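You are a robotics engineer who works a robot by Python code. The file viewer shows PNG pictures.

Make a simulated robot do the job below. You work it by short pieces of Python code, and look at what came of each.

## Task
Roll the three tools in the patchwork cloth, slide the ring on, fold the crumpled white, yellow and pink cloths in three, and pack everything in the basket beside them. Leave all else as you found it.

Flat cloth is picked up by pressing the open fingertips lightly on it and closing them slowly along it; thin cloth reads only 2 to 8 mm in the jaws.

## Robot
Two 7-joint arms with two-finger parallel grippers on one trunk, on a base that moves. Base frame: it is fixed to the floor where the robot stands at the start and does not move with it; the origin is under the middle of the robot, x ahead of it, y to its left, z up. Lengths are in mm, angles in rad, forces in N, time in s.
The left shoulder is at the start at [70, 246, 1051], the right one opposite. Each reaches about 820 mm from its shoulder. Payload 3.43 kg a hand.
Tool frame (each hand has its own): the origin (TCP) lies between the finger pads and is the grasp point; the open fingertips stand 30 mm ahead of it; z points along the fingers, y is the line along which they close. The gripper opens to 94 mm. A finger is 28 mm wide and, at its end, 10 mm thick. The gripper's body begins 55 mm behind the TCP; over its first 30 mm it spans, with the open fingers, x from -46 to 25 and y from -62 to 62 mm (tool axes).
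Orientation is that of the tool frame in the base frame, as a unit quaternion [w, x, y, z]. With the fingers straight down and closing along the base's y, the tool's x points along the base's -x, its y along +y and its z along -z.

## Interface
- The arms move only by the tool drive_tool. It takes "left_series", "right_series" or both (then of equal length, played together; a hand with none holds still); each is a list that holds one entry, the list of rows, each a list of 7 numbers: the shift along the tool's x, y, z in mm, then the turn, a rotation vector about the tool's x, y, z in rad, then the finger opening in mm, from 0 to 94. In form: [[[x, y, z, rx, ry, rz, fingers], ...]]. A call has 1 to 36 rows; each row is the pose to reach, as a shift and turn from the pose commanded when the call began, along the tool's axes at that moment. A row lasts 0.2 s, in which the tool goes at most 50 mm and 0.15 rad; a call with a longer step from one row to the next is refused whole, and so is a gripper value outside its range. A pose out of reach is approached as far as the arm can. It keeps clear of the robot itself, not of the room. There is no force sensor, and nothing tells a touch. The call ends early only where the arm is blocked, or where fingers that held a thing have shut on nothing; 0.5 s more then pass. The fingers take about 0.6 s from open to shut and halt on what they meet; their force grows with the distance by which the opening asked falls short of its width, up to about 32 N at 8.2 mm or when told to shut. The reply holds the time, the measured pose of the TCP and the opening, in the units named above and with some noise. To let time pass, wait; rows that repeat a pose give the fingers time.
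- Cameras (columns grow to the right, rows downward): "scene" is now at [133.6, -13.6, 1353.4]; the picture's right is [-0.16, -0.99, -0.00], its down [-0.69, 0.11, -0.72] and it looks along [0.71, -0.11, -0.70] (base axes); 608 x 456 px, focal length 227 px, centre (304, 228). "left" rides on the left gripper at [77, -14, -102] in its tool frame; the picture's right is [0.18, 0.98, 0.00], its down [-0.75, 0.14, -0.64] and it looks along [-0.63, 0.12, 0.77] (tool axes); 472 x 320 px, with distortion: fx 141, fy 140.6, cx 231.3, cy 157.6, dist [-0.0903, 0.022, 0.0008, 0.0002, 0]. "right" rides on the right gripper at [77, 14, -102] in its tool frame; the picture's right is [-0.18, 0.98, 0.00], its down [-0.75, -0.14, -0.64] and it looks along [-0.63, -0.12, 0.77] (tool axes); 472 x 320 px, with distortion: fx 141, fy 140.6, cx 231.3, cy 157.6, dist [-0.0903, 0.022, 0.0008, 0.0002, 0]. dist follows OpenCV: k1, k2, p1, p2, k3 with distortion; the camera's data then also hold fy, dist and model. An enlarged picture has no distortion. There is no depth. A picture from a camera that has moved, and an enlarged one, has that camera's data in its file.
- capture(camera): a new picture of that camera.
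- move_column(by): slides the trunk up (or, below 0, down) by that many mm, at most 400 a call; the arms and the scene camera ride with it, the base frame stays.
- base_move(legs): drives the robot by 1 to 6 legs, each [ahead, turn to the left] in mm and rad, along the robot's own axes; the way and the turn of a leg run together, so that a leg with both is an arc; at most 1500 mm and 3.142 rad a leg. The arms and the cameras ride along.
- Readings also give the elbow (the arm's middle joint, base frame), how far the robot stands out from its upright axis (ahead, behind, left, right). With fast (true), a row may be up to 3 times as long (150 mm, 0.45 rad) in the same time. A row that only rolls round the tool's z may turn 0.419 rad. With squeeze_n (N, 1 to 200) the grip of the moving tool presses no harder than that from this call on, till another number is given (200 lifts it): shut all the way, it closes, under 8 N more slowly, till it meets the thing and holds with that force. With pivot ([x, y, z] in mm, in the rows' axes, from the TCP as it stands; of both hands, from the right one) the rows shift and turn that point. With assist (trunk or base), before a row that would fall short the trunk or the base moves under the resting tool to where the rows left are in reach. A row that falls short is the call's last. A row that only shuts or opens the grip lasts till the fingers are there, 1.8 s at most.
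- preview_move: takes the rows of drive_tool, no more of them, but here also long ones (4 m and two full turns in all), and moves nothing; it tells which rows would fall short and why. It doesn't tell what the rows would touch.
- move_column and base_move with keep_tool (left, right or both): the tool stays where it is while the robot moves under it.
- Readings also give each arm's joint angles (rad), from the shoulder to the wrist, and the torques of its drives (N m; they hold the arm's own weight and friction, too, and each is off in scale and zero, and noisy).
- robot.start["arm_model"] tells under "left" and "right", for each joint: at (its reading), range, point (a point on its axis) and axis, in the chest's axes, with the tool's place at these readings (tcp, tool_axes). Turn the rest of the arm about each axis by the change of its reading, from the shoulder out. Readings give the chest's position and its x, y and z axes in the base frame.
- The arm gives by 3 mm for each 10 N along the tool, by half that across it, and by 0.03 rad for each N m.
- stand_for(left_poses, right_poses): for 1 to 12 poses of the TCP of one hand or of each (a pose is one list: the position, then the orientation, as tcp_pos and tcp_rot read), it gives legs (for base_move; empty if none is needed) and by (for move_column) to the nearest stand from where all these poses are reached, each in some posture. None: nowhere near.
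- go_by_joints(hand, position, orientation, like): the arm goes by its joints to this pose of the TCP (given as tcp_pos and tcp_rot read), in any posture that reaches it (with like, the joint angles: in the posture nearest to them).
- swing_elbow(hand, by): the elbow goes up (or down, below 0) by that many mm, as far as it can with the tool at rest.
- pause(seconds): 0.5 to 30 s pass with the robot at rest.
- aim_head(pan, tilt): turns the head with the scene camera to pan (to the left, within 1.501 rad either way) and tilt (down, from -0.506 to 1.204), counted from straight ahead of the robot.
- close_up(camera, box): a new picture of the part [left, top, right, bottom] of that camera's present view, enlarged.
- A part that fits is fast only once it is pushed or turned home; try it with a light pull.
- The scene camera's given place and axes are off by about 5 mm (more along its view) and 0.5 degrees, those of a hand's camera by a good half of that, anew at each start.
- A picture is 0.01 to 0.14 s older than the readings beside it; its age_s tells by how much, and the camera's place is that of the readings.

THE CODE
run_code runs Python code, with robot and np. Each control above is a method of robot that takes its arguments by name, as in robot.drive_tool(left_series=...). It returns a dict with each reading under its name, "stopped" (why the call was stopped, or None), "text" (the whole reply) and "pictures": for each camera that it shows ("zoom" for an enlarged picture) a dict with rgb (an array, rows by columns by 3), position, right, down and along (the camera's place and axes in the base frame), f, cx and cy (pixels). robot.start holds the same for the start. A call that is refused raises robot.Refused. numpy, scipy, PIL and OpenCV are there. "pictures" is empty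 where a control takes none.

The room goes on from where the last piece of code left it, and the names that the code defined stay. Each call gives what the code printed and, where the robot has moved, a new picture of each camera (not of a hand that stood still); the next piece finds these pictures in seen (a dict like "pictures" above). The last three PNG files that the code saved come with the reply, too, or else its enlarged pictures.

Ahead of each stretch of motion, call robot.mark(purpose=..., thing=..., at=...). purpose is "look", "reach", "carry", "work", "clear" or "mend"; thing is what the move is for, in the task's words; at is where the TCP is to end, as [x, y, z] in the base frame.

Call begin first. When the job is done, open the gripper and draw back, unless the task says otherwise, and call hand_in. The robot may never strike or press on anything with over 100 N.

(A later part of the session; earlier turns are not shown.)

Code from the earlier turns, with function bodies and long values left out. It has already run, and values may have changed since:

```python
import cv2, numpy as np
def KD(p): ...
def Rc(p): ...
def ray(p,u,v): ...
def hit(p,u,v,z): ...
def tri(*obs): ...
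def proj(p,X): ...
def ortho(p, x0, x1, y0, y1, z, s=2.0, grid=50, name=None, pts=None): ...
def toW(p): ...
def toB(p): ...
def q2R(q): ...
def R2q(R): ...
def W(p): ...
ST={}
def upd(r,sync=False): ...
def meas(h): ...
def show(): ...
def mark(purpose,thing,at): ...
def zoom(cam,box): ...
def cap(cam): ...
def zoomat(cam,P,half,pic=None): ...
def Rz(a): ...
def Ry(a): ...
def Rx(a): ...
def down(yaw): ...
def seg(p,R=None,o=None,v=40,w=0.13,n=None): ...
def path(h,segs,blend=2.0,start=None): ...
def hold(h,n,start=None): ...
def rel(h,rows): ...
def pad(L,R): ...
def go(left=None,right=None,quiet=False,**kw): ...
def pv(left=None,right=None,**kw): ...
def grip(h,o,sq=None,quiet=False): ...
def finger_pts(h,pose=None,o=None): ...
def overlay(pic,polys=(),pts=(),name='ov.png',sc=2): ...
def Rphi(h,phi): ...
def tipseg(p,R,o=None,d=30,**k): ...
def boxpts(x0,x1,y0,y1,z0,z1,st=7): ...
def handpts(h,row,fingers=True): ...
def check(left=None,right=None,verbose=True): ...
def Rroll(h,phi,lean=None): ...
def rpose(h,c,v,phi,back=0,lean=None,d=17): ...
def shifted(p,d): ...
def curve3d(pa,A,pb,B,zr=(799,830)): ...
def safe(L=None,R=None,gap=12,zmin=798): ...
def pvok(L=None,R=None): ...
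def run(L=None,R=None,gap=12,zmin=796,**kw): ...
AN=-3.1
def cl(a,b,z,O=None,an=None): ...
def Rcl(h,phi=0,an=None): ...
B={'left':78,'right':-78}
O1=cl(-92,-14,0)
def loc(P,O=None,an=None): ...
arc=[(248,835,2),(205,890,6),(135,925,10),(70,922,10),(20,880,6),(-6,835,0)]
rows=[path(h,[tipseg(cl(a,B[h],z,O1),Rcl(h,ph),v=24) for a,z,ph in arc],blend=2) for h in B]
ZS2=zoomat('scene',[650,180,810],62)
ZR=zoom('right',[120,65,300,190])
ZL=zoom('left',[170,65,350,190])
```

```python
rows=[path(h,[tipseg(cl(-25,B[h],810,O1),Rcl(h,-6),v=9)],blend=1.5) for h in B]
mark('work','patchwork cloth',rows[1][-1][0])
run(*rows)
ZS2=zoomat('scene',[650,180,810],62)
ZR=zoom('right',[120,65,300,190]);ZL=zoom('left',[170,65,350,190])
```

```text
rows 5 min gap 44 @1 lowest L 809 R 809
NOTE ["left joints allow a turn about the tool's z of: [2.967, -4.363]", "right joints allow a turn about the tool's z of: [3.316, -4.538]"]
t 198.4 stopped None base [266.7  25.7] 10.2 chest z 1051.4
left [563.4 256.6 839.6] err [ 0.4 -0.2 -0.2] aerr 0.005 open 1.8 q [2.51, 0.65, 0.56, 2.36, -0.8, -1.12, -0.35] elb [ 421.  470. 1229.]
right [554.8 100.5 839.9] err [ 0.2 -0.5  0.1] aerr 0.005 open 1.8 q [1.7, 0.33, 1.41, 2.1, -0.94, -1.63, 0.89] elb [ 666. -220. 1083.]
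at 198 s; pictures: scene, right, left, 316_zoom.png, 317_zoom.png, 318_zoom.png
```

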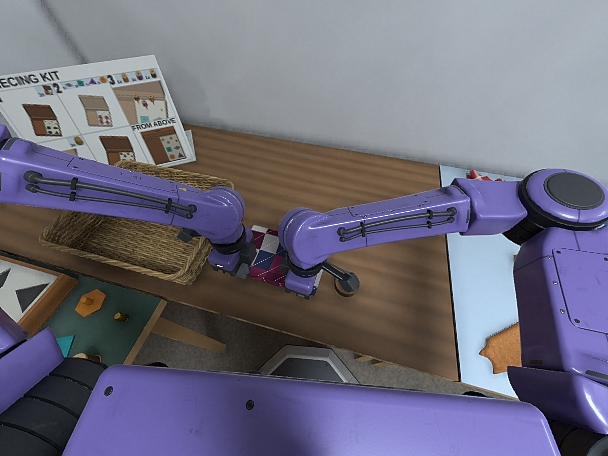

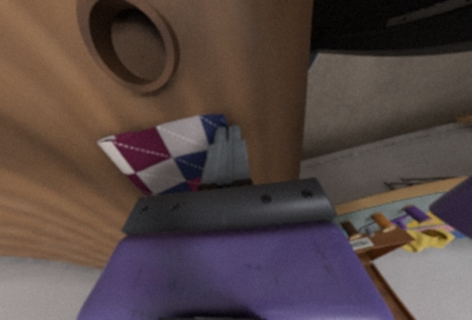

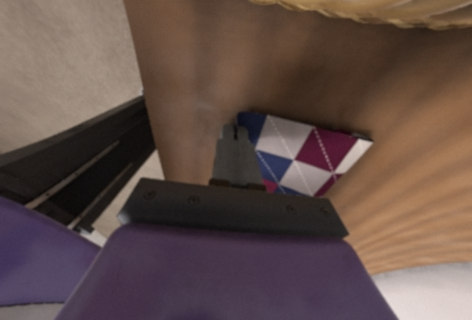

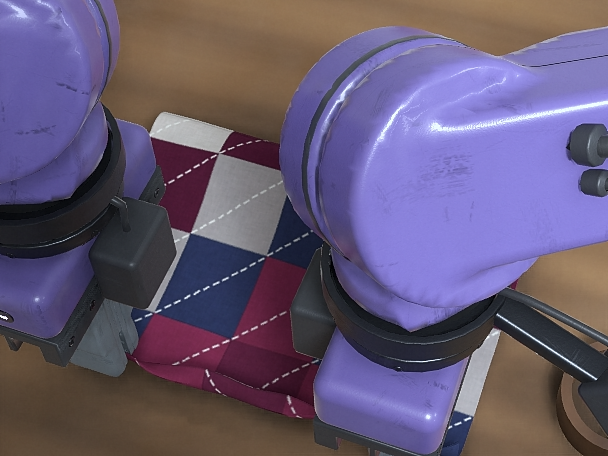

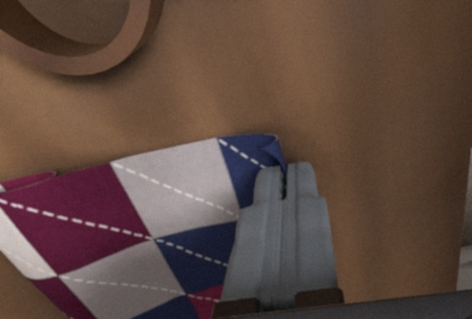

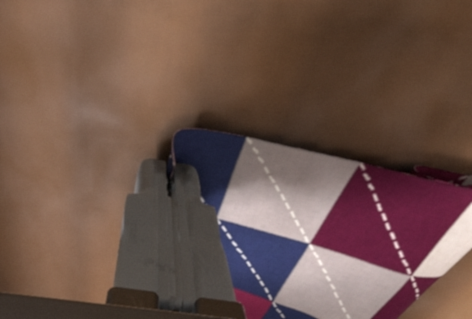

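```python
BE={'left':104,'right':-106}
rows=[path(h,[tipseg(cl(-30,B[h],809,O1),Rcl(h,-6),o=16,n=2),seg(None,n=1),tipseg(cl(-36,B[h],826,O1),Rcl(h,-6),o=26,v=12),tipseg(cl(20,B[h]*1.1,852,O1),Rcl(h,-4),o=50,v=24),tipseg(cl(88,BE[h],848,O1),Rcl(h,0),o=68,v=20)],blend=1.5) for h in B]
mark('reach','roll of patchwork cloth',rows[1][-1][0])
run(*rows)
ZS2=zoomat('scene',[640,175,810],62)
ZR=zoom('right',[160,75,320,190]);ZL=zoom('left',[150,75,310,190])
```

```text
rows 13 min gap 44 @0 lowest L 807 R 807
NOTE ["left joints allow a turn about the tool's z of: [2.793, -4.189]", "right joints allow a turn about the tool's z of: [3.491, -4.363]"]
t 201.9 stopped None base [266.7  25.7] 10.2 chest z 1052.2
left [674.1 276.9 877.9] err [ 0.   0.1 -0.1] aerr 0.002 open 66.8 q [2.42, 0.61, 0.65, 2.02, -0.69, -1.23, -0.53] elb [ 441.  462. 1223.]
right [663.   66.4 877.7] err [ 0.3 -0.7 -0.3] aerr 0.005 open 69.0 q [1.75, 0.5, 1.44, 1.98, -0.89, -1.77, 0.68] elb [ 657. -269. 1097.]
at 202 s; pictures: scene, right, left, 323_zoom.png, 324_zoom.png, 325_zoom.png
```

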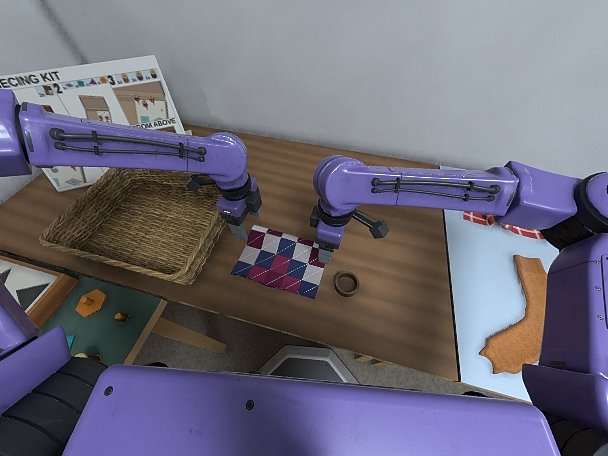

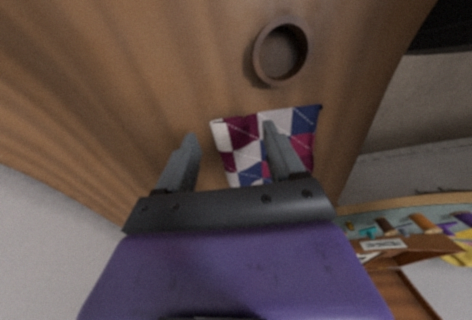

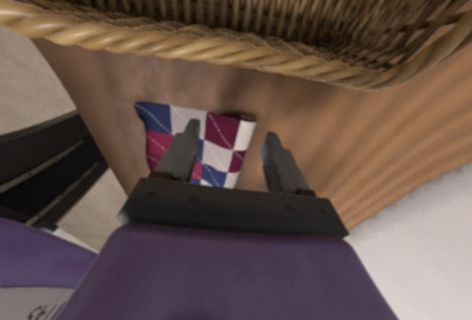

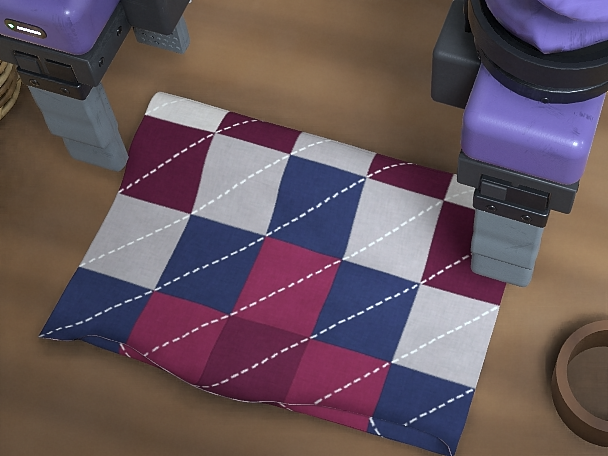

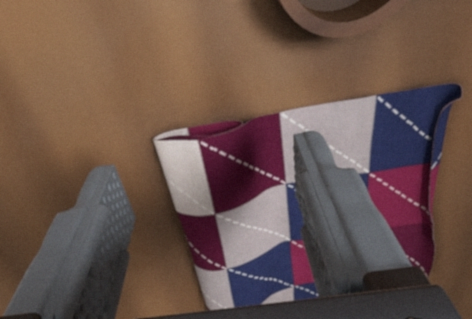

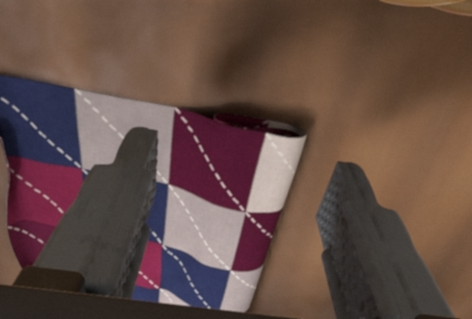

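```python
print('R',loc(hit(ZR,153,137,804)),loc(hit(ZR,246,121,803)),loc(hit(ZR,281,113,801)),'L',loc(hit(ZL,306,135,804)),loc(hit(ZL,213,117,803)),loc(hit(ZL,176,107,801)))
print('scene: line2 ends',loc(hit(ZS2,120,190,801)),loc(hit(ZS2,500,304,801)),'far l',loc(hit(ZS2,156,92,806)),'edge',loc(hit(ZS2,39,336,803)),loc(hit(ZS2,455,455,803)),loc(hit(ZS2,240,402,803)))
print('heights',loc(tri((ZS2,218,131),(ZL,246,211))[0]),loc(tri((ZS2,291,154),(ZL,232,271))[0]),loc(tri((ZS2,445,200),(ZR,215,213))[0]),loc(tri((ZS2,367,177),(ZR,224,266))[0]))
```

```text
R [ 119.2 -106.   804. ] [  71.4 -105.1  803. ] [  53.7 -105.1  801. ] L [121.7 105.9 804. ] [ 73.8 106.2 803. ] [ 55.2 107.1 801. ]
scene: line2 ends [ 53.6 107.8 801. ] [  52.6 -110.1  801. ] far l [117.1 114.5 806. ] edge [-37.4 108.5 803. ] [ -30.2 -110.   803. ] [-37.8  -2.1 803. ]
heights [ 97.6  64.5 818.8] [ 96.5  20.  820.5] [ 93.2 -66.9 821.9] [ 95.7 -22.5 818.3]
at 202 s; pictures: none, as the robot has not moved
```

```python
ZT={'left':831.8,'right':831.0}
mark('reach','roll of patchwork cloth',cl(95,-104,831,O1))
BE={'left':103,'right':-104}
run(*[path(h,[seg(cl(95,BE[h],842,O1),Rcl(h),62,v=16),seg(cl(95,BE[h],ZT[h],O1),v=6)],blend=1.3) for h in B],quiet=True)
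mark('work','roll of patchwork cloth',cl(95,-104,831,O1))
run(*[path(h,[seg(cl(94,BE[h]-np.sign(BE[h])*2,ZT[h]+0.3,O1),o=0,n=8),seg(None,n=1)],blend=1) for h in B],squeeze_n=14)
ZS2=zoomat('scene',[640,175,810],62)
ZR=zoom('right',[160,75,320,190]);ZL=zoom('left',[150,75,310,190])
```

```text
rows 6 min gap 95 @3 lowest L 802 R 801
NOTE ["left joints allow a turn about the tool's z of: [2.793, -4.189]", "right joints allow a turn about the tool's z of: [3.491, -4.189]"]
rows 10 min gap 91 @8 lowest L 802 R 801
NOTE ["left joints allow a turn about the tool's z of: [2.793, -4.189]", "right joints allow a turn about the tool's z of: [3.491, -4.189]"]
t 208.4 stopped None base [266.7  25.7] 10.2 chest z 1050.2
left [680.6 273.1 831.7] err [ 0.7 -0.3 -0.4] aerr 0.004 open 5.8 q [2.31, 0.57, 0.64, 1.99, -0.8, -1.13, -0.52] elb [ 465.  456. 1202.]
right [668.9  70.4 831.3] err [ 0.  -0.4 -0. ] aerr 0.003 open 5.2 q [1.66, 0.48, 1.4, 1.95, -1.02, -1.7, 0.64] elb [ 661. -262. 1070.]
at 210 s; pictures: scene, right, left, 332_zoom.png, 333_zoom.png, 334_zoom.png
```

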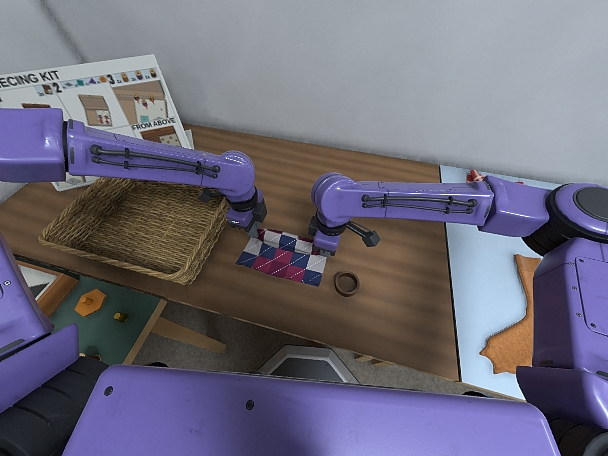

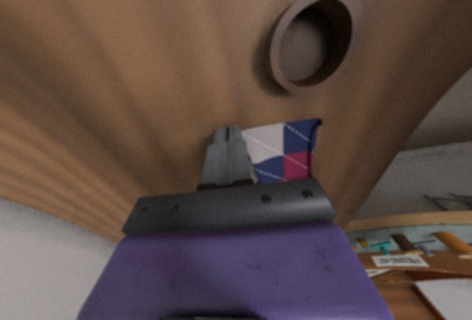

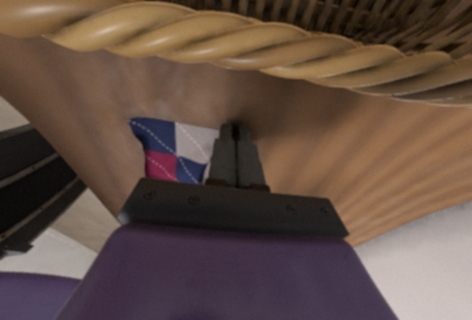

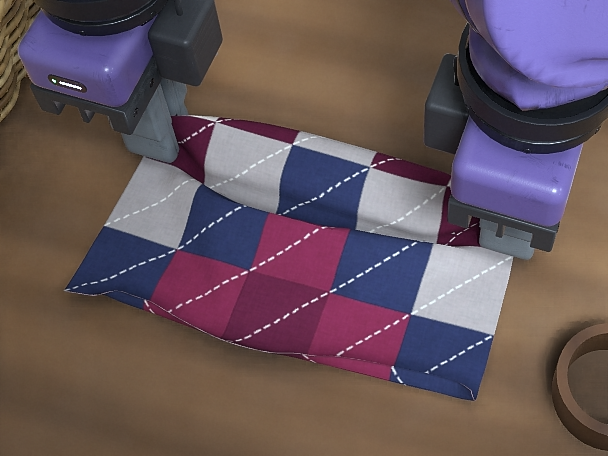

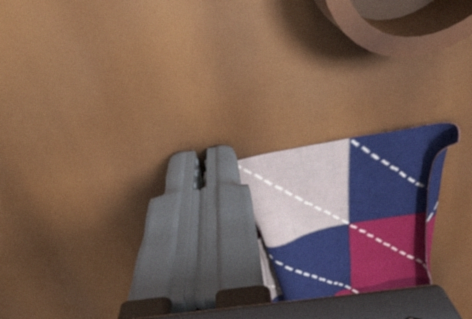

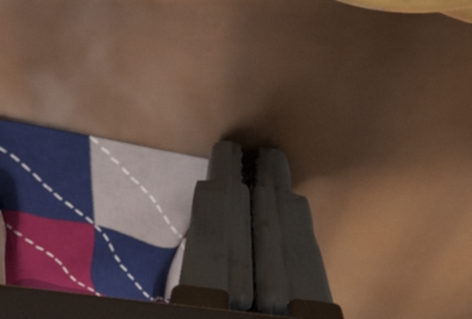

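```python
BE2={h:BE[h]-np.sign(BE[h])*2 for h in B}
arc=[(98,820,0),(135,870,-4),(200,900,-12),(165,878,-12),(120,848,-10)]
rows=[path(h,[tipseg(cl(a,BE2[h]-14*min(1,(a-94)/60) if i<3 else BE2[h]-14,z,O1),Rcl(h,ph),v=18) for i,(a,z,ph) in enumerate(arc)],blend=2) for h in B]
mark('work','roll of patchwork cloth',rows[1][-1][0])
run(*rows)
ZS2=zoomat('scene',[720,165,830],62)
ZR=zoom('right',[120,60,320,195]);ZL=zoom('left',[150,60,350,195])
```

```text
rows 17 min gap 91 @3 lowest L 806 R 805
NOTE ["left joints allow a turn about the tool's z of: [3.491, -3.491]", "right joints allow a turn about the tool's z of: [3.665, -4.189]"]
t 214.4 stopped None base [266.7  25.7] 10.2 chest z 1051.3
left [710.2 257.6 877.5] err [-0.1 -0.2 -0. ] aerr 0.002 open 5.8 q [2.26, 0.44, 0.73, 1.72, -0.43, -1.45, -0.58] elb [ 490.  424. 1207.]
right [698.7  55.  877.2] err [-0.7 -0.1 -0.3] aerr 0.002 open 3.1 q [1.72, 0.52, 1.45, 1.79, -0.71, -1.82, 0.48] elb [ 657. -274. 1087.]
at 214 s; pictures: scene, right, left, 339_zoom.png, 340_zoom.png, 341_zoom.png
```

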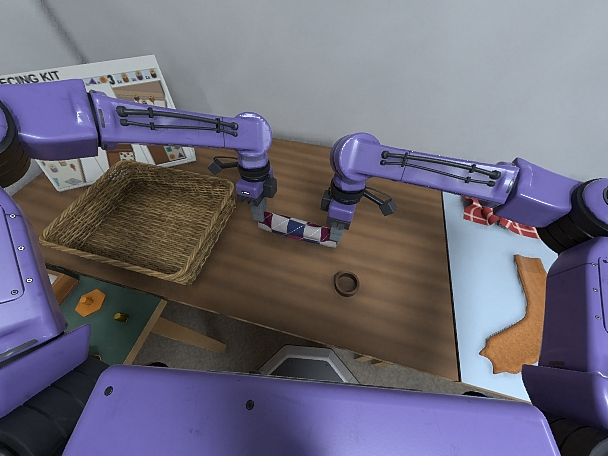

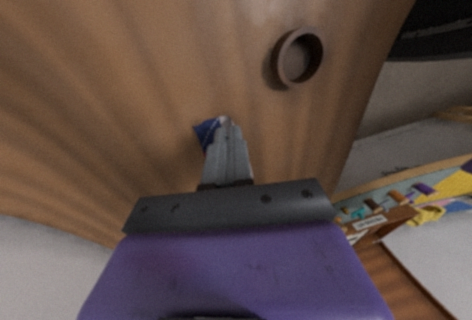

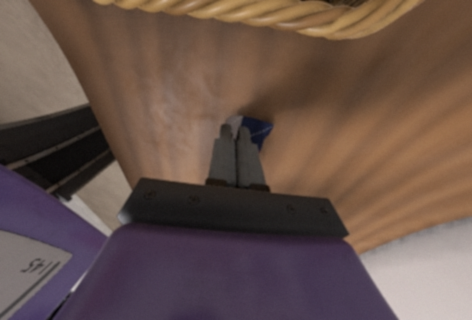

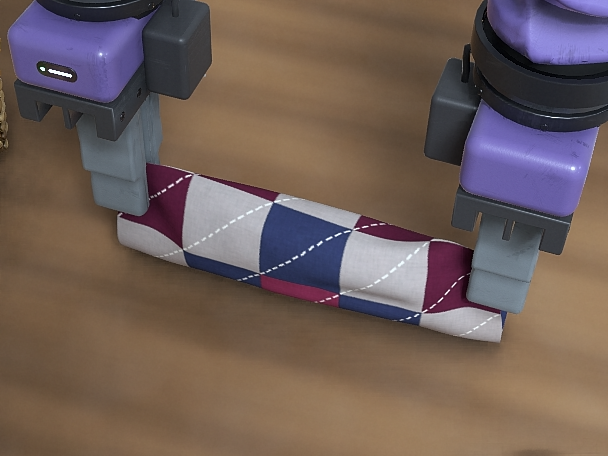

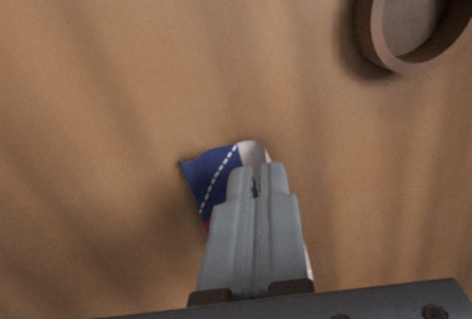

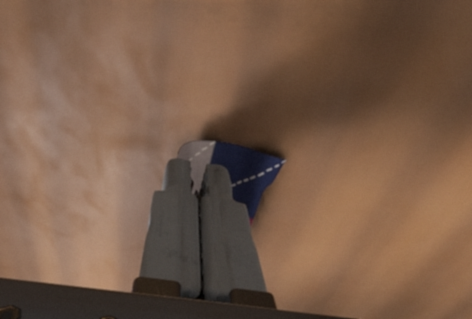

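```python
arc=[(85,822,-8),(66,805,-5)]
rows=[path(h,[tipseg(cl(a,BE2[h]-14,z,O1),Rcl(h,ph),v=13) for a,z,ph in arc],blend=1.5) for h in B]
mark('work','roll of patchwork cloth',rows[1][-1][0])
run(*rows)
ZS2=zoomat('scene',[670,165,815],62)
ZR=zoom('right',[120,60,320,195]);ZL=zoom('left',[150,60,350,195])
```

```text
rows 7 min gap 91 @4 lowest L 804 R 804
NOTE ["left joints allow a turn about the tool's z of: [2.967, -3.84]", "right joints allow a turn about the tool's z of: [3.665, -4.189]"]
t 216.3 stopped None base [266.7  25.7] 10.2 chest z 1052.4
left [654.2 260.9 834.9] err [0.4 0.1 0. ] aerr 0.006 open 5.8 q [2.33, 0.55, 0.64, 2.02, -0.7, -1.18, -0.51] elb [ 466.  449. 1211.]
right [643.1  58.1 834.9] err [ 0.3 -0.   0. ] aerr 0.006 open 3.1 q [1.66, 0.52, 1.4, 2.01, -0.95, -1.7, 0.65] elb [ 658. -275. 1072.]
at 217 s; pictures: scene, right, left, 346_zoom.png, 347_zoom.png, 348_zoom.png
```

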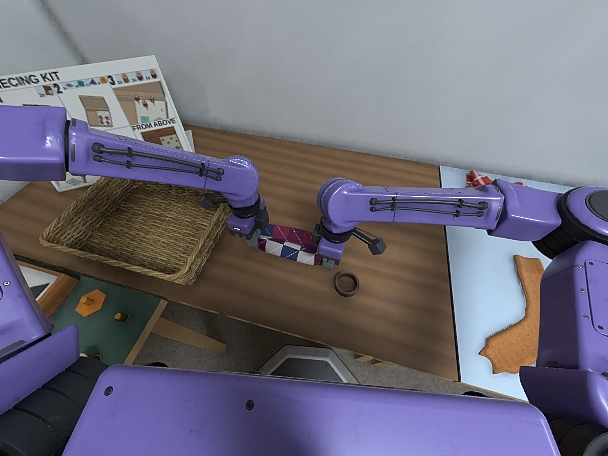

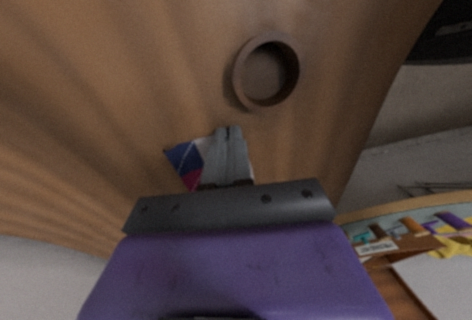

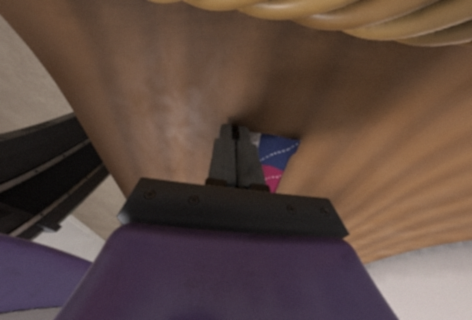

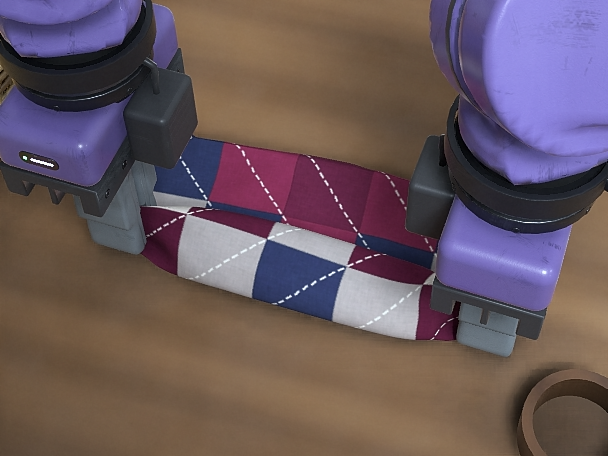

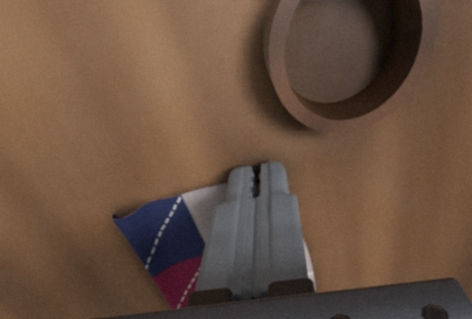

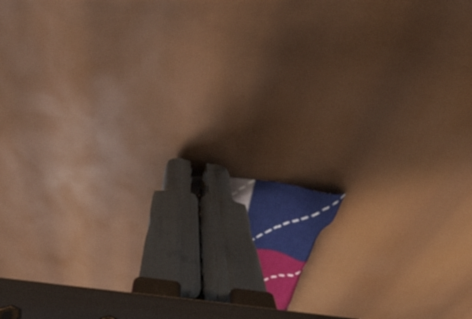

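```python
e1=loc(hit(ZS2,300,154,803)); e2=loc(hit(ZR,113,215,803)); e3=loc(hit(ZL,345,194,803)); print(e1,e2,e3,'bundle',loc(hit(ZS2,300,225,812)),loc(hit(ZS2,290,310,808)))
B3={'left':78-14,'right':-78-14}
rows=[path(h,[seg(None,o=28,n=2),seg(None,n=1),tipseg(cl(67,BE2[h]-14,848,O1),Rcl(h,-3),v=18),tipseg(cl(e1[0]-6,B3[h],845,O1),Rcl(h,0),32,v=22)],blend=1.5) for h in B]
mark('clear','roll of patchwork cloth',rows[1][-1][0])
run(*rows)
ZS2=zoomat('scene',[670,165,815],55)
ZR=zoom('right',[160,70,320,180]);ZL=zoom('left',[150,70,310,180])
```

```text
[142.5  13.8 803. ] [ 145.9 -114.9  803. ] [141.4  98.1 803. ] bundle [ 92.8  -4.6 812. ] [ 44.7 -16.2 808. ]
rows 11 min gap 44 @10 lowest L 803 R 803
NOTE ["left joints allow a turn about the tool's z of: [3.491, -3.491]", "right joints allow a turn about the tool's z of: [3.491, -4.189]"]
t 219.5 stopped None base [266.7  25.7] 10.2 chest z 1052.3
left [720.5 234.  875.4] err [ 0.2 -0.3  0.4] aerr 0.003 open 31.0 q [2.3, 0.44, 0.74, 1.81, -0.61, -1.24, -0.53] elb [ 486.  421. 1216.]
right [711.4  78.5 875.1] err [-0.4  0.   0.1] aerr 0.005 open 31.2 q [1.72, 0.44, 1.45, 1.79, -0.89, -1.8, 0.56] elb [ 662. -252. 1089.]
at 220 s; pictures: scene, right, left, 353_zoom.png, 354_zoom.png, 355_zoom.png
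```

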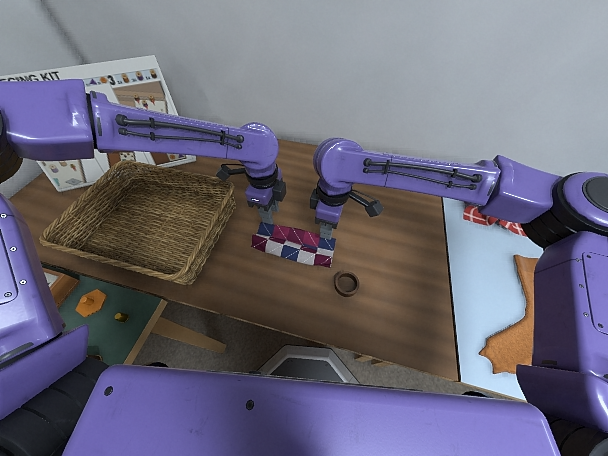

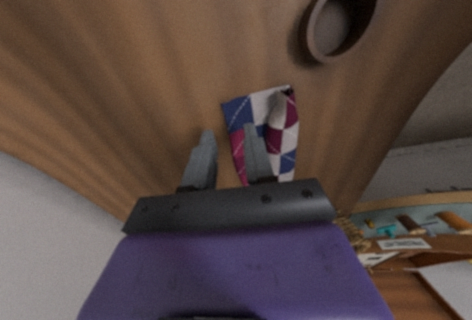

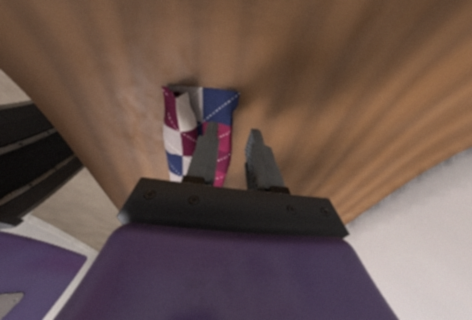

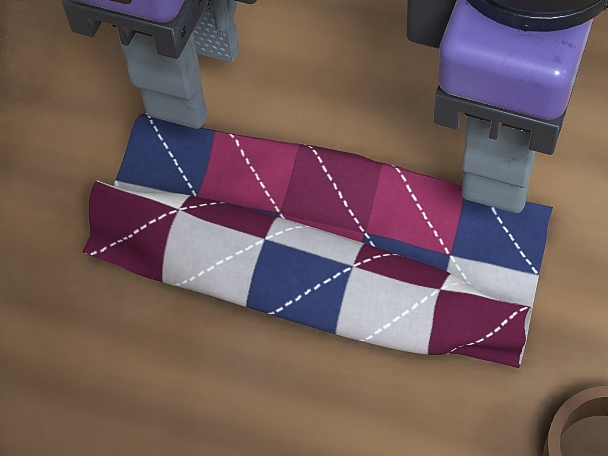

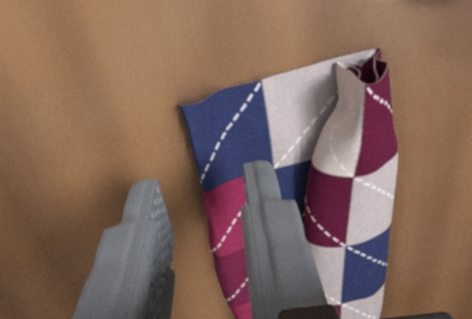

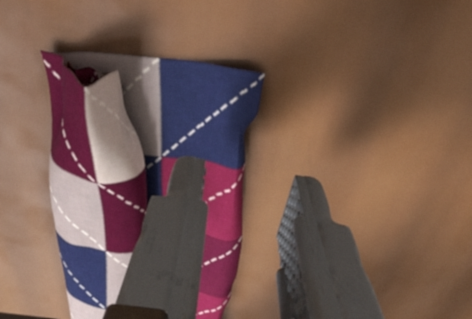

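```python
eR=loc(hit(ZR,196,165,803)); eL=loc(hit(ZL,246,160,803)); print(eR,eL,loc(hit(ZS2,205,128,803)),loc(hit(ZS2,525,202,803)))
print('tops',loc(tri((ZS2,181,210),(ZL,98,182))[0]),loc(tri((ZS2,266,238),(ZL,106,252))[0]),loc(tri((ZS2,440,289),(ZR,354,177))[0]),loc(tri((ZS2,354,266),(ZR,347,246))[0]),'fins',loc(tri((ZS2,96,181),(ZL,84,86))[0]),loc(tri((ZS2,529,306),(ZR,367,87))[0]))
AE={'left':137.5,'right':139.5}
mark('reach','patchwork cloth',cl(139,-92,829.3,O1))
run(*[path(h,[seg(cl(AE[h],B3[h],838,O1),Rcl(h),28,v=16),seg(cl(AE[h],B3[h],829.3,O1),v=5)],blend=1.3) for h in B],quiet=True)
mark('work','patchwork cloth',cl(129,-92,829.3,O1))
run(*[path(h,[seg(cl(AE[h]-11,B3[h],829.4,O1),o=0,n=5),seg(None,n=1)],blend=1) for h in B],squeeze_n=14)
ZR=zoom('right',[170,70,310,175]);ZL=zoom('left',[170,70,310,175])
ZS2=zoomat('scene',[670,165,815],55)
```

```text
[144.9 -84.6 803. ] [140.5  58.1 803. ] [137.1  64.3 803. ] [ 144.5 -105.7  803. ]
tops [ 75.5  47.8 826.7] [ 76.    4.6 822.9] [ 74.4 -79.3 825.6] [ 75.1 -37.7 822.7] fins [ 74.5  90.5 833.2] [  74.1 -120.   833.4]
rows 6 min gap 44 @0 lowest L 799 R 799
NOTE ["left joints allow a turn about the tool's z of: [2.793, -3.491]", "right joints allow a turn about the tool's z of: [3.491, -4.014]"]
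rows 7 min gap 44 @2 lowest L 799 R 799
NOTE ["left joints allow a turn about the tool's z of: [2.793, -3.491]", "right joints allow a turn about the tool's z of: [3.491, -4.014]"]
t 223.2 stopped None base [266.7  25.7] 10.2 chest z 1048.8
left [710.7 234.2 831. ] err [ 0.3 -0.6  1.6] aerr 0.005 open 1.9 q [2.24, 0.43, 0.71, 1.85, -0.73, -1.13, -0.52] elb [ 496.  422. 1199.]
right [703.7  78.3 830.1] err [-0.3 -0.6  0.7] aerr 0.005 open 1.9 q [1.65, 0.44, 1.41, 1.81, -1.01, -1.71, 0.55] elb [ 663. -252. 1067.]
at 223 s; pictures: scene, right, left, 361_zoom.png, 362_zoom.png, 364_zoom.png
```

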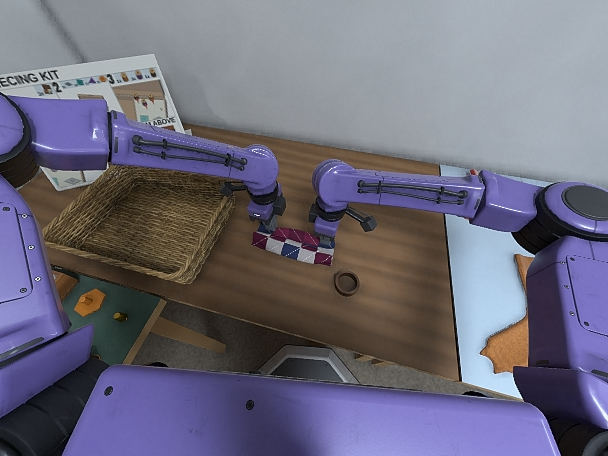

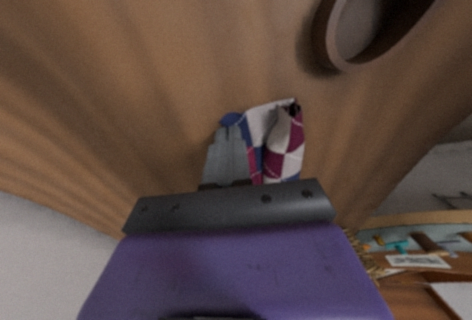

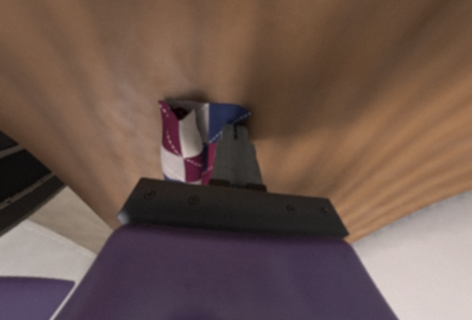

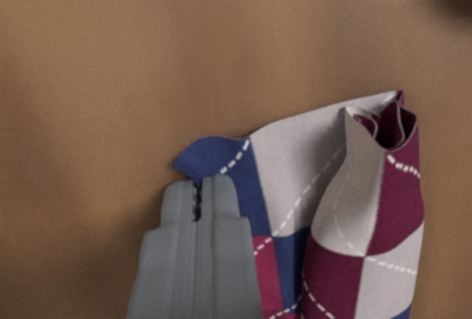

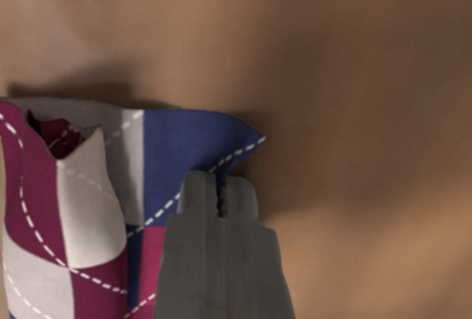

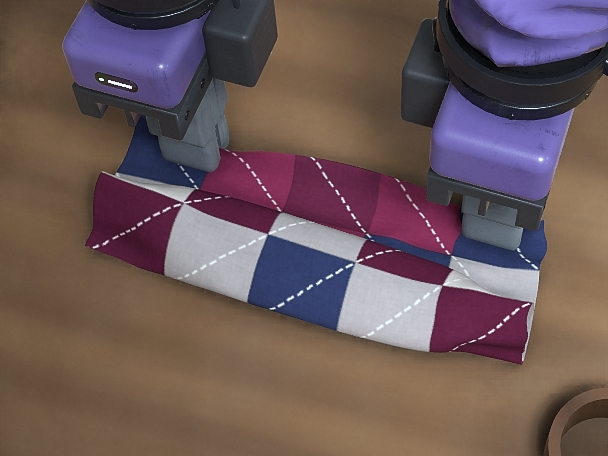

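```python
arc=[(124,816,3),(110,833,10),(88,841,17),(64,832,20)]
rows=[path(h,[tipseg(cl(a,B3[h],z,O1),Rcl(h,ph),v=11) for a,z,ph in arc],blend=1.5) for h in B]
mark('work','patchwork cloth',rows[1][-1][0])
run(*rows)
ZR=zoom('right',[170,70,310,175]);ZL=zoom('left',[170,70,310,175])
ZS2=zoomat('scene',[670,165,815],55)
```

```text
rows 11 min gap 44 @4 lowest L 803 R 802
NOTE ["left joints allow a turn about the tool's z of: [2.967, -5.411]", "right joints allow a turn about the tool's z of: [2.094, -4.538]"]
t 225.8 stopped None base [266.7  25.7] 10.2 chest z 1051.1
left [637.8 238.9 860.6] err [0.1 0.2 0.4] aerr 0.007 open 1.9 q [2.6, 0.56, 0.54, 2.4, -1.35, -0.78, -0.07] elb [ 415.  446. 1256.]
right [629.6  82.8 860.3] err [ 0.3 -0.2  0.1] aerr 0.007 open 1.8 q [1.85, 0.34, 1.33, 2.17, -1.19, -1.77, 1.05] elb [ 659. -224. 1121.]
at 226 s; pictures: scene, right, left, 368_zoom.png, 369_zoom.png, 371_zoom.png
```

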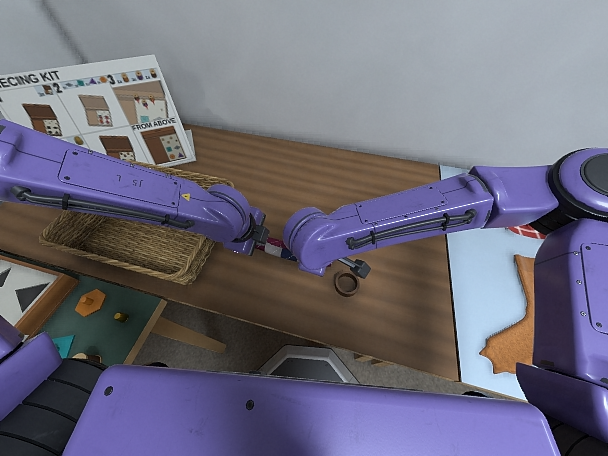

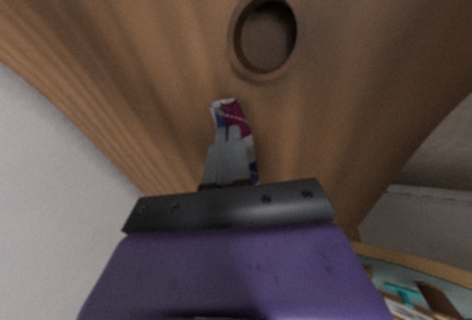

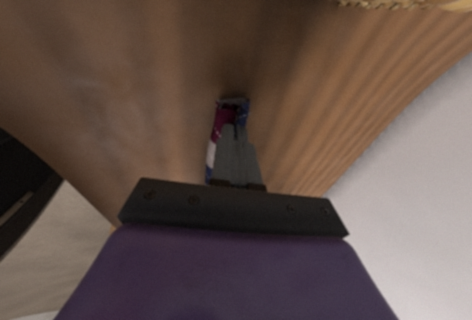

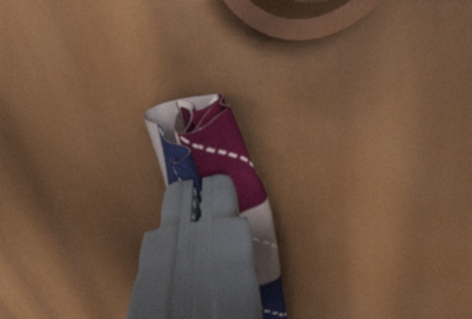

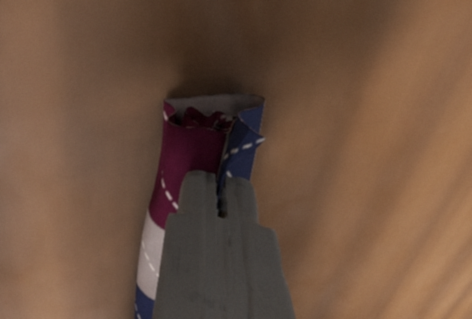

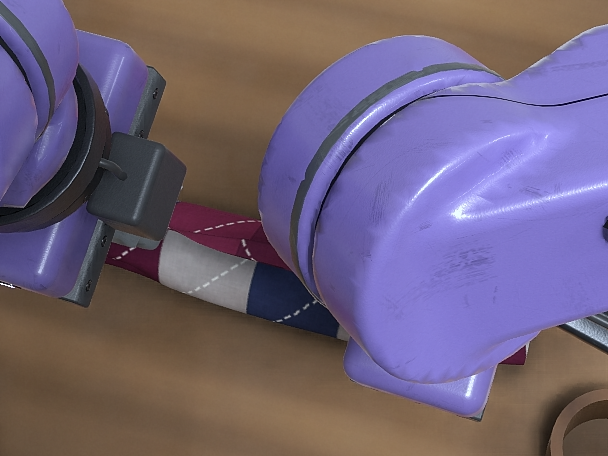

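```python
rel_=lambda h:[tipseg(cl(55,B3[h],830,O1),Rcl(h,14),o=14,n=2),tipseg(cl(40,B3[h],830,O1),Rcl(h,8),o=18,v=8),tipseg(cl(38,B3[h],855,O1),Rcl(h,2),o=30,v=14)]
L=path('left',rel_('left')+[seg(cl(60,50,905,O1),Rcl('left'),50,v=14),seg(cl(68,16,895,O1),o=66,v=14)],blend=1.5)
R=path('right',rel_('right')+[seg([595,4.7,885],Rcl('right'),76,v=22)],blend=1.5)
mark('reach','ring',R[-1][0])
run(L,R)
ZS2=zoomat('scene',[650,140,815],60)
ZR=zoom('right',[140,60,330,190]);ZL=zoom('left',[150,50,320,185])
```

```text
rows 12 min gap 44 @0 lowest L 826 R 826
NOTE ["left joints allow a turn about the tool's z of: [3.665, -3.316]", "right joints allow a turn about the tool's z of: [3.491, -4.538]"]
t 228.9 stopped None base [266.7  25.7] 10.2 chest z 1052.7
left [649.1 189.8 894.7] err [-0.2 -0.2 -0.3] aerr 0.004 open 66.9 q [2.48, 0.4, 0.76, 2.07, -0.58, -1.15, -0.38] elb [ 457.  406. 1255.]
right [594.2   4.4 885.4] err [-0.8 -0.3  0.4] aerr 0.002 open 75.8 q [1.81, 0.71, 1.44, 2.34, -0.87, -1.77, 0.82] elb [ 635. -328. 1106.]
at 229 s; pictures: scene, right, left, 376_zoom.png, 377_zoom.png, 378_zoom.png
```

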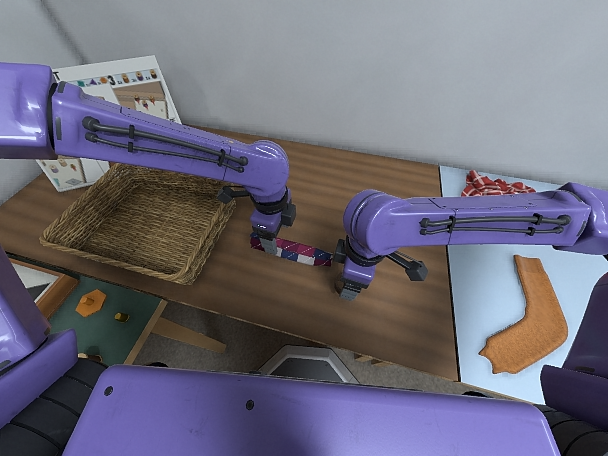

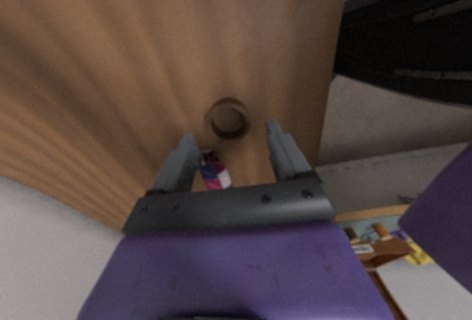

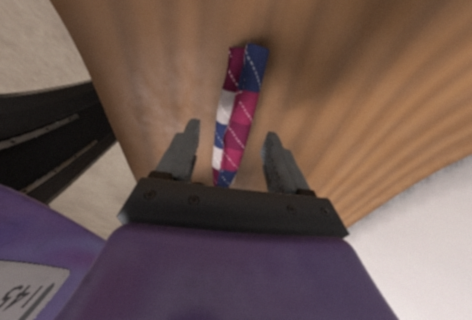

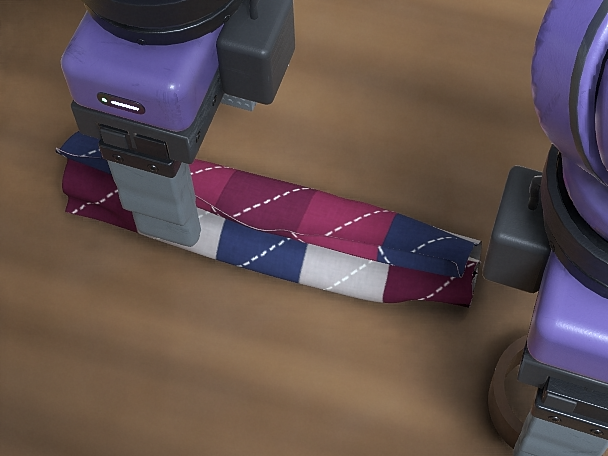

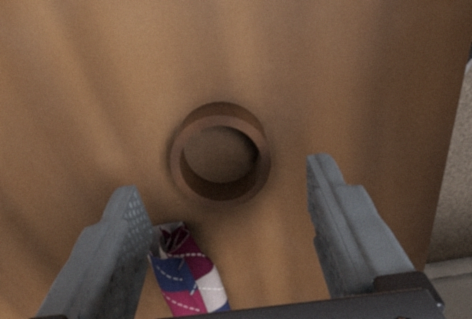

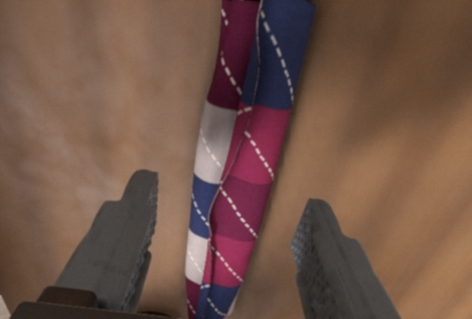

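```python
print('near',[loc(hit(ZS2,*a,808)).round() for a in [(70,210),(220,261),(300,283),(383,303),(468,305)]])
print('far',[loc(hit(ZS2,*a,815)).round() for a in [(232,168),(312,189),(395,212),(480,241)]])
print('L',[loc(hit(ZL,*a,812)).round() for a in [(205,105),(292,110),(193,180),(273,183),(187,235),(257,240)]])
print('ring',hit(ZR,220,159,822))
Bg=15
L=path('left',[seg(cl(66,Bg,845,O1),o=64,v=16),seg(cl(66,Bg,831.3,O1),v=6)],blend=1.3)
R=path('right',[seg([595,4.7,848],o=72,v=14),seg([595,4.7,838],v=6)],blend=1.3)
mark('reach','roll and ring',L[-1][0])
run(L,R)
ZS2=zoomat('scene',[650,140,815],60)
ZR=zoom('right',[160,80,310,180])
```

```text
near [array([ 48.,  88., 808.]), array([ 44.,   2., 808.]), array([ 45., -41., 808.]), array([ 47., -84., 808.]), array([  59., -125.,  808.])]
far [array([ 94.,  14., 815.]), array([ 95., -31., 815.]), array([ 95., -76., 815.]), array([  92., -122.,  815.])]
L [array([ 50.,  47., 812.]), array([ 98.,  53., 812.]), array([ 49.,   1., 812.]), array([100.,   8., 812.]), array([ 49., -43., 812.]), array([101., -38., 812.])]
ring [598.5   4.2 822. ]
rows 7 min gap 80 @4 lowest L 801 R 808
NOTE ["left joints allow a turn about the tool's z of: [3.142, -3.142]", "right joints allow a turn about the tool's z of: [3.84, -4.363]"]
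t 230.7 stopped None base [266.7  25.7] 10.2 chest z 1051.9
left [647.5 189.2 831.2] err [ 0.2  0.1 -0.1] aerr 0.006 open 63.9 q [2.35, 0.34, 0.7, 2.07, -0.75, -0.99, -0.36] elb [ 488.  396. 1232.]
right [594.6   4.6 837.9] err [-0.4 -0.1 -0.1] aerr 0.002 open 72.8 q [1.72, 0.7, 1.36, 2.34, -1.05, -1.69, 0.8] elb [ 641. -323. 1081.]
at 231 s; pictures: scene, right, left, 383_zoom.png, 384_zoom.png
```

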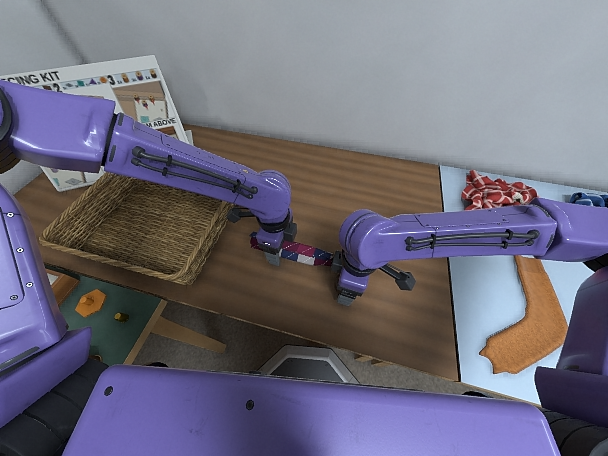

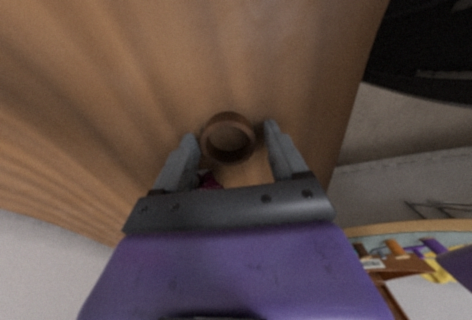

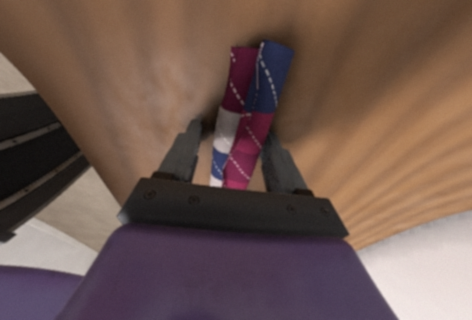

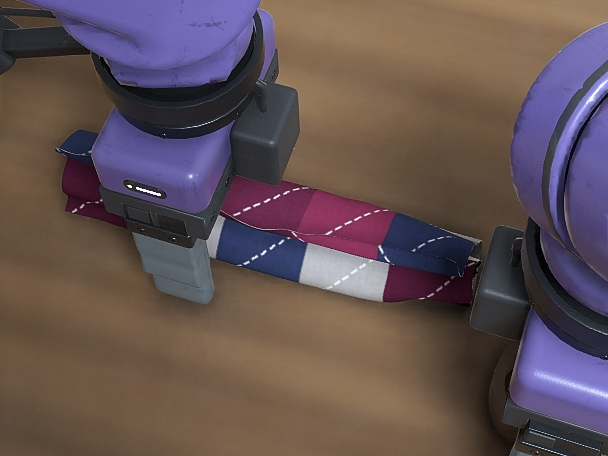

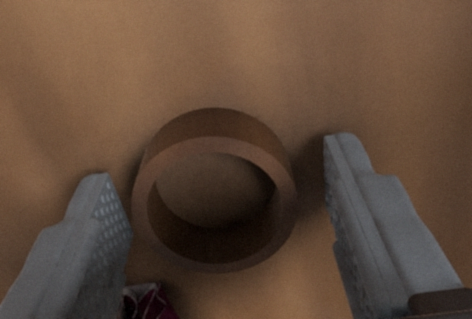

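```python
mark('reach','ring',[596.5,4.5,838])
run(R=path('right',[seg([596.5,4.5,838],o=60,n=2)],blend=1),quiet=True)
grip('right',0,sq=16)
assert 52<ST['right_opening']<60
RR=Rz(AN)@Rx(90)@down(90); DR=26.9
R=path('right',[seg([598,0,875],v=18),seg(cl(70,-175,925,O1)-DR*RR[:,2],RR,w=0.14)],blend=2)
mark('carry','ring',R[-1][0])
run(R=R)
ZS2=zoomat('scene',[650,60,880],60)
ZR=zoom('right',[160,70,310,180])
```

```text
rows 3 min gap 80 @2 lowest L 801 R 808
NOTE ["right joints allow a turn about the tool's z of: [3.84, -4.363]"]
NOTE ["right joints allow a turn about the tool's z of: [3.84, -4.363]"]
t 232.0 stopped None base [266.7  25.7] 10.2 chest z 1051.9
left [647.5 189.1 831.4] err [ 0.3 -0.   0.1] aerr 0.003 open 63.9 q [2.35, 0.34, 0.7, 2.07, -0.75, -0.99, -0.36] elb [ 488.  396. 1232.]
right [595.9   4.4 837.7] err [-0.6 -0.1 -0.3] aerr 0.001 open 55.0 q [1.72, 0.7, 1.36, 2.33, -1.05, -1.69, 0.8] elb [ 640. -323. 1081.]
rows 16 min gap 80 @0 lowest L 801 R 812
Traceback (most recent call last):
  File "code86", line 9, in <module>
    run(R=R)
    ~~~^^^^^
  File "code62", line 13, in run
    safe(L,R,gap,zmin); pvok(L,R); return go(left=L,right=R,**kw)
                        ~~~~^^^^^
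  File "code62", line 11, in pvok
    assert t.strip().startswith('every row is in reach'),t
           ~~~~~~~~~~~~~~~~~~~~^^^^^^^^^^^^^^^^^^^^^^^^^
AssertionError: right hand would fall short: row 8, 9, 10, 11, 12, 13, 14 (row 8: joint 4 at its end (1 is at the shoulder); short by 5.0 mm and 0.14 rad; another posture of the arm reaches the last pose; with assist the robot looks for a place from which the rows are in reach)
at 232 s; pictures: scene, right
```

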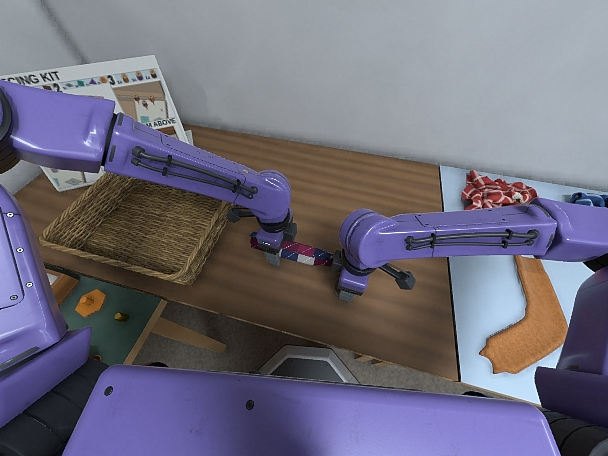

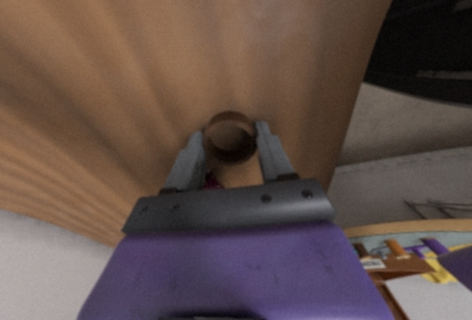

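```python
AT=140
R=path('right',[seg([606,0,868],v=18),seg([675,-8,900],Rz(AN)@Rx(22)@down(90),v=26,w=0.14),seg(cl(AT,-175,925,O1)-DR*RR[:,2],RR,w=0.14)],blend=2)
mark('carry','ring',R[-1][0])
run(R=R)
ZS2=zoomat('scene',[700,40,900],55)
ZR=zoom('right',[160,70,310,180])
overlay(ZS2,finger_pts('right')+[np.array([meas('right')[0]+meas('right')[1]@np.array([28.3*np.cos(t),28.3*np.sin(t),DR+s]) for t in np.linspace(0,6.28,40)]) for s in (-11,11)],[],'ov1.png')
```

```text
rows 16 min gap 80 @0 lowest L 801 R 812
NOTE ["right joints allow a turn about the tool's z of: [4.887, -1.222]"]
t 235.6 stopped None base [266.7  25.7] 10.2 chest z 1052.1
left [647.5 189.1 831.4] err [ 0.3 -0.   0.1] aerr 0.003 open 63.9 q [2.35, 0.34, 0.7, 2.07, -0.76, -0.99, -0.36] elb [ 488.  396. 1232.]
right [709.5 -32.7 925. ] err [ 0.1 -1.2  0. ] aerr 0.008 open 55.0 q [0.93, 1.41, 1.84, 2.17, 0.26, -0.69, -1.83] elb [ 489. -470. 1014.]
at 236 s; pictures: scene, right, ov1.png
```

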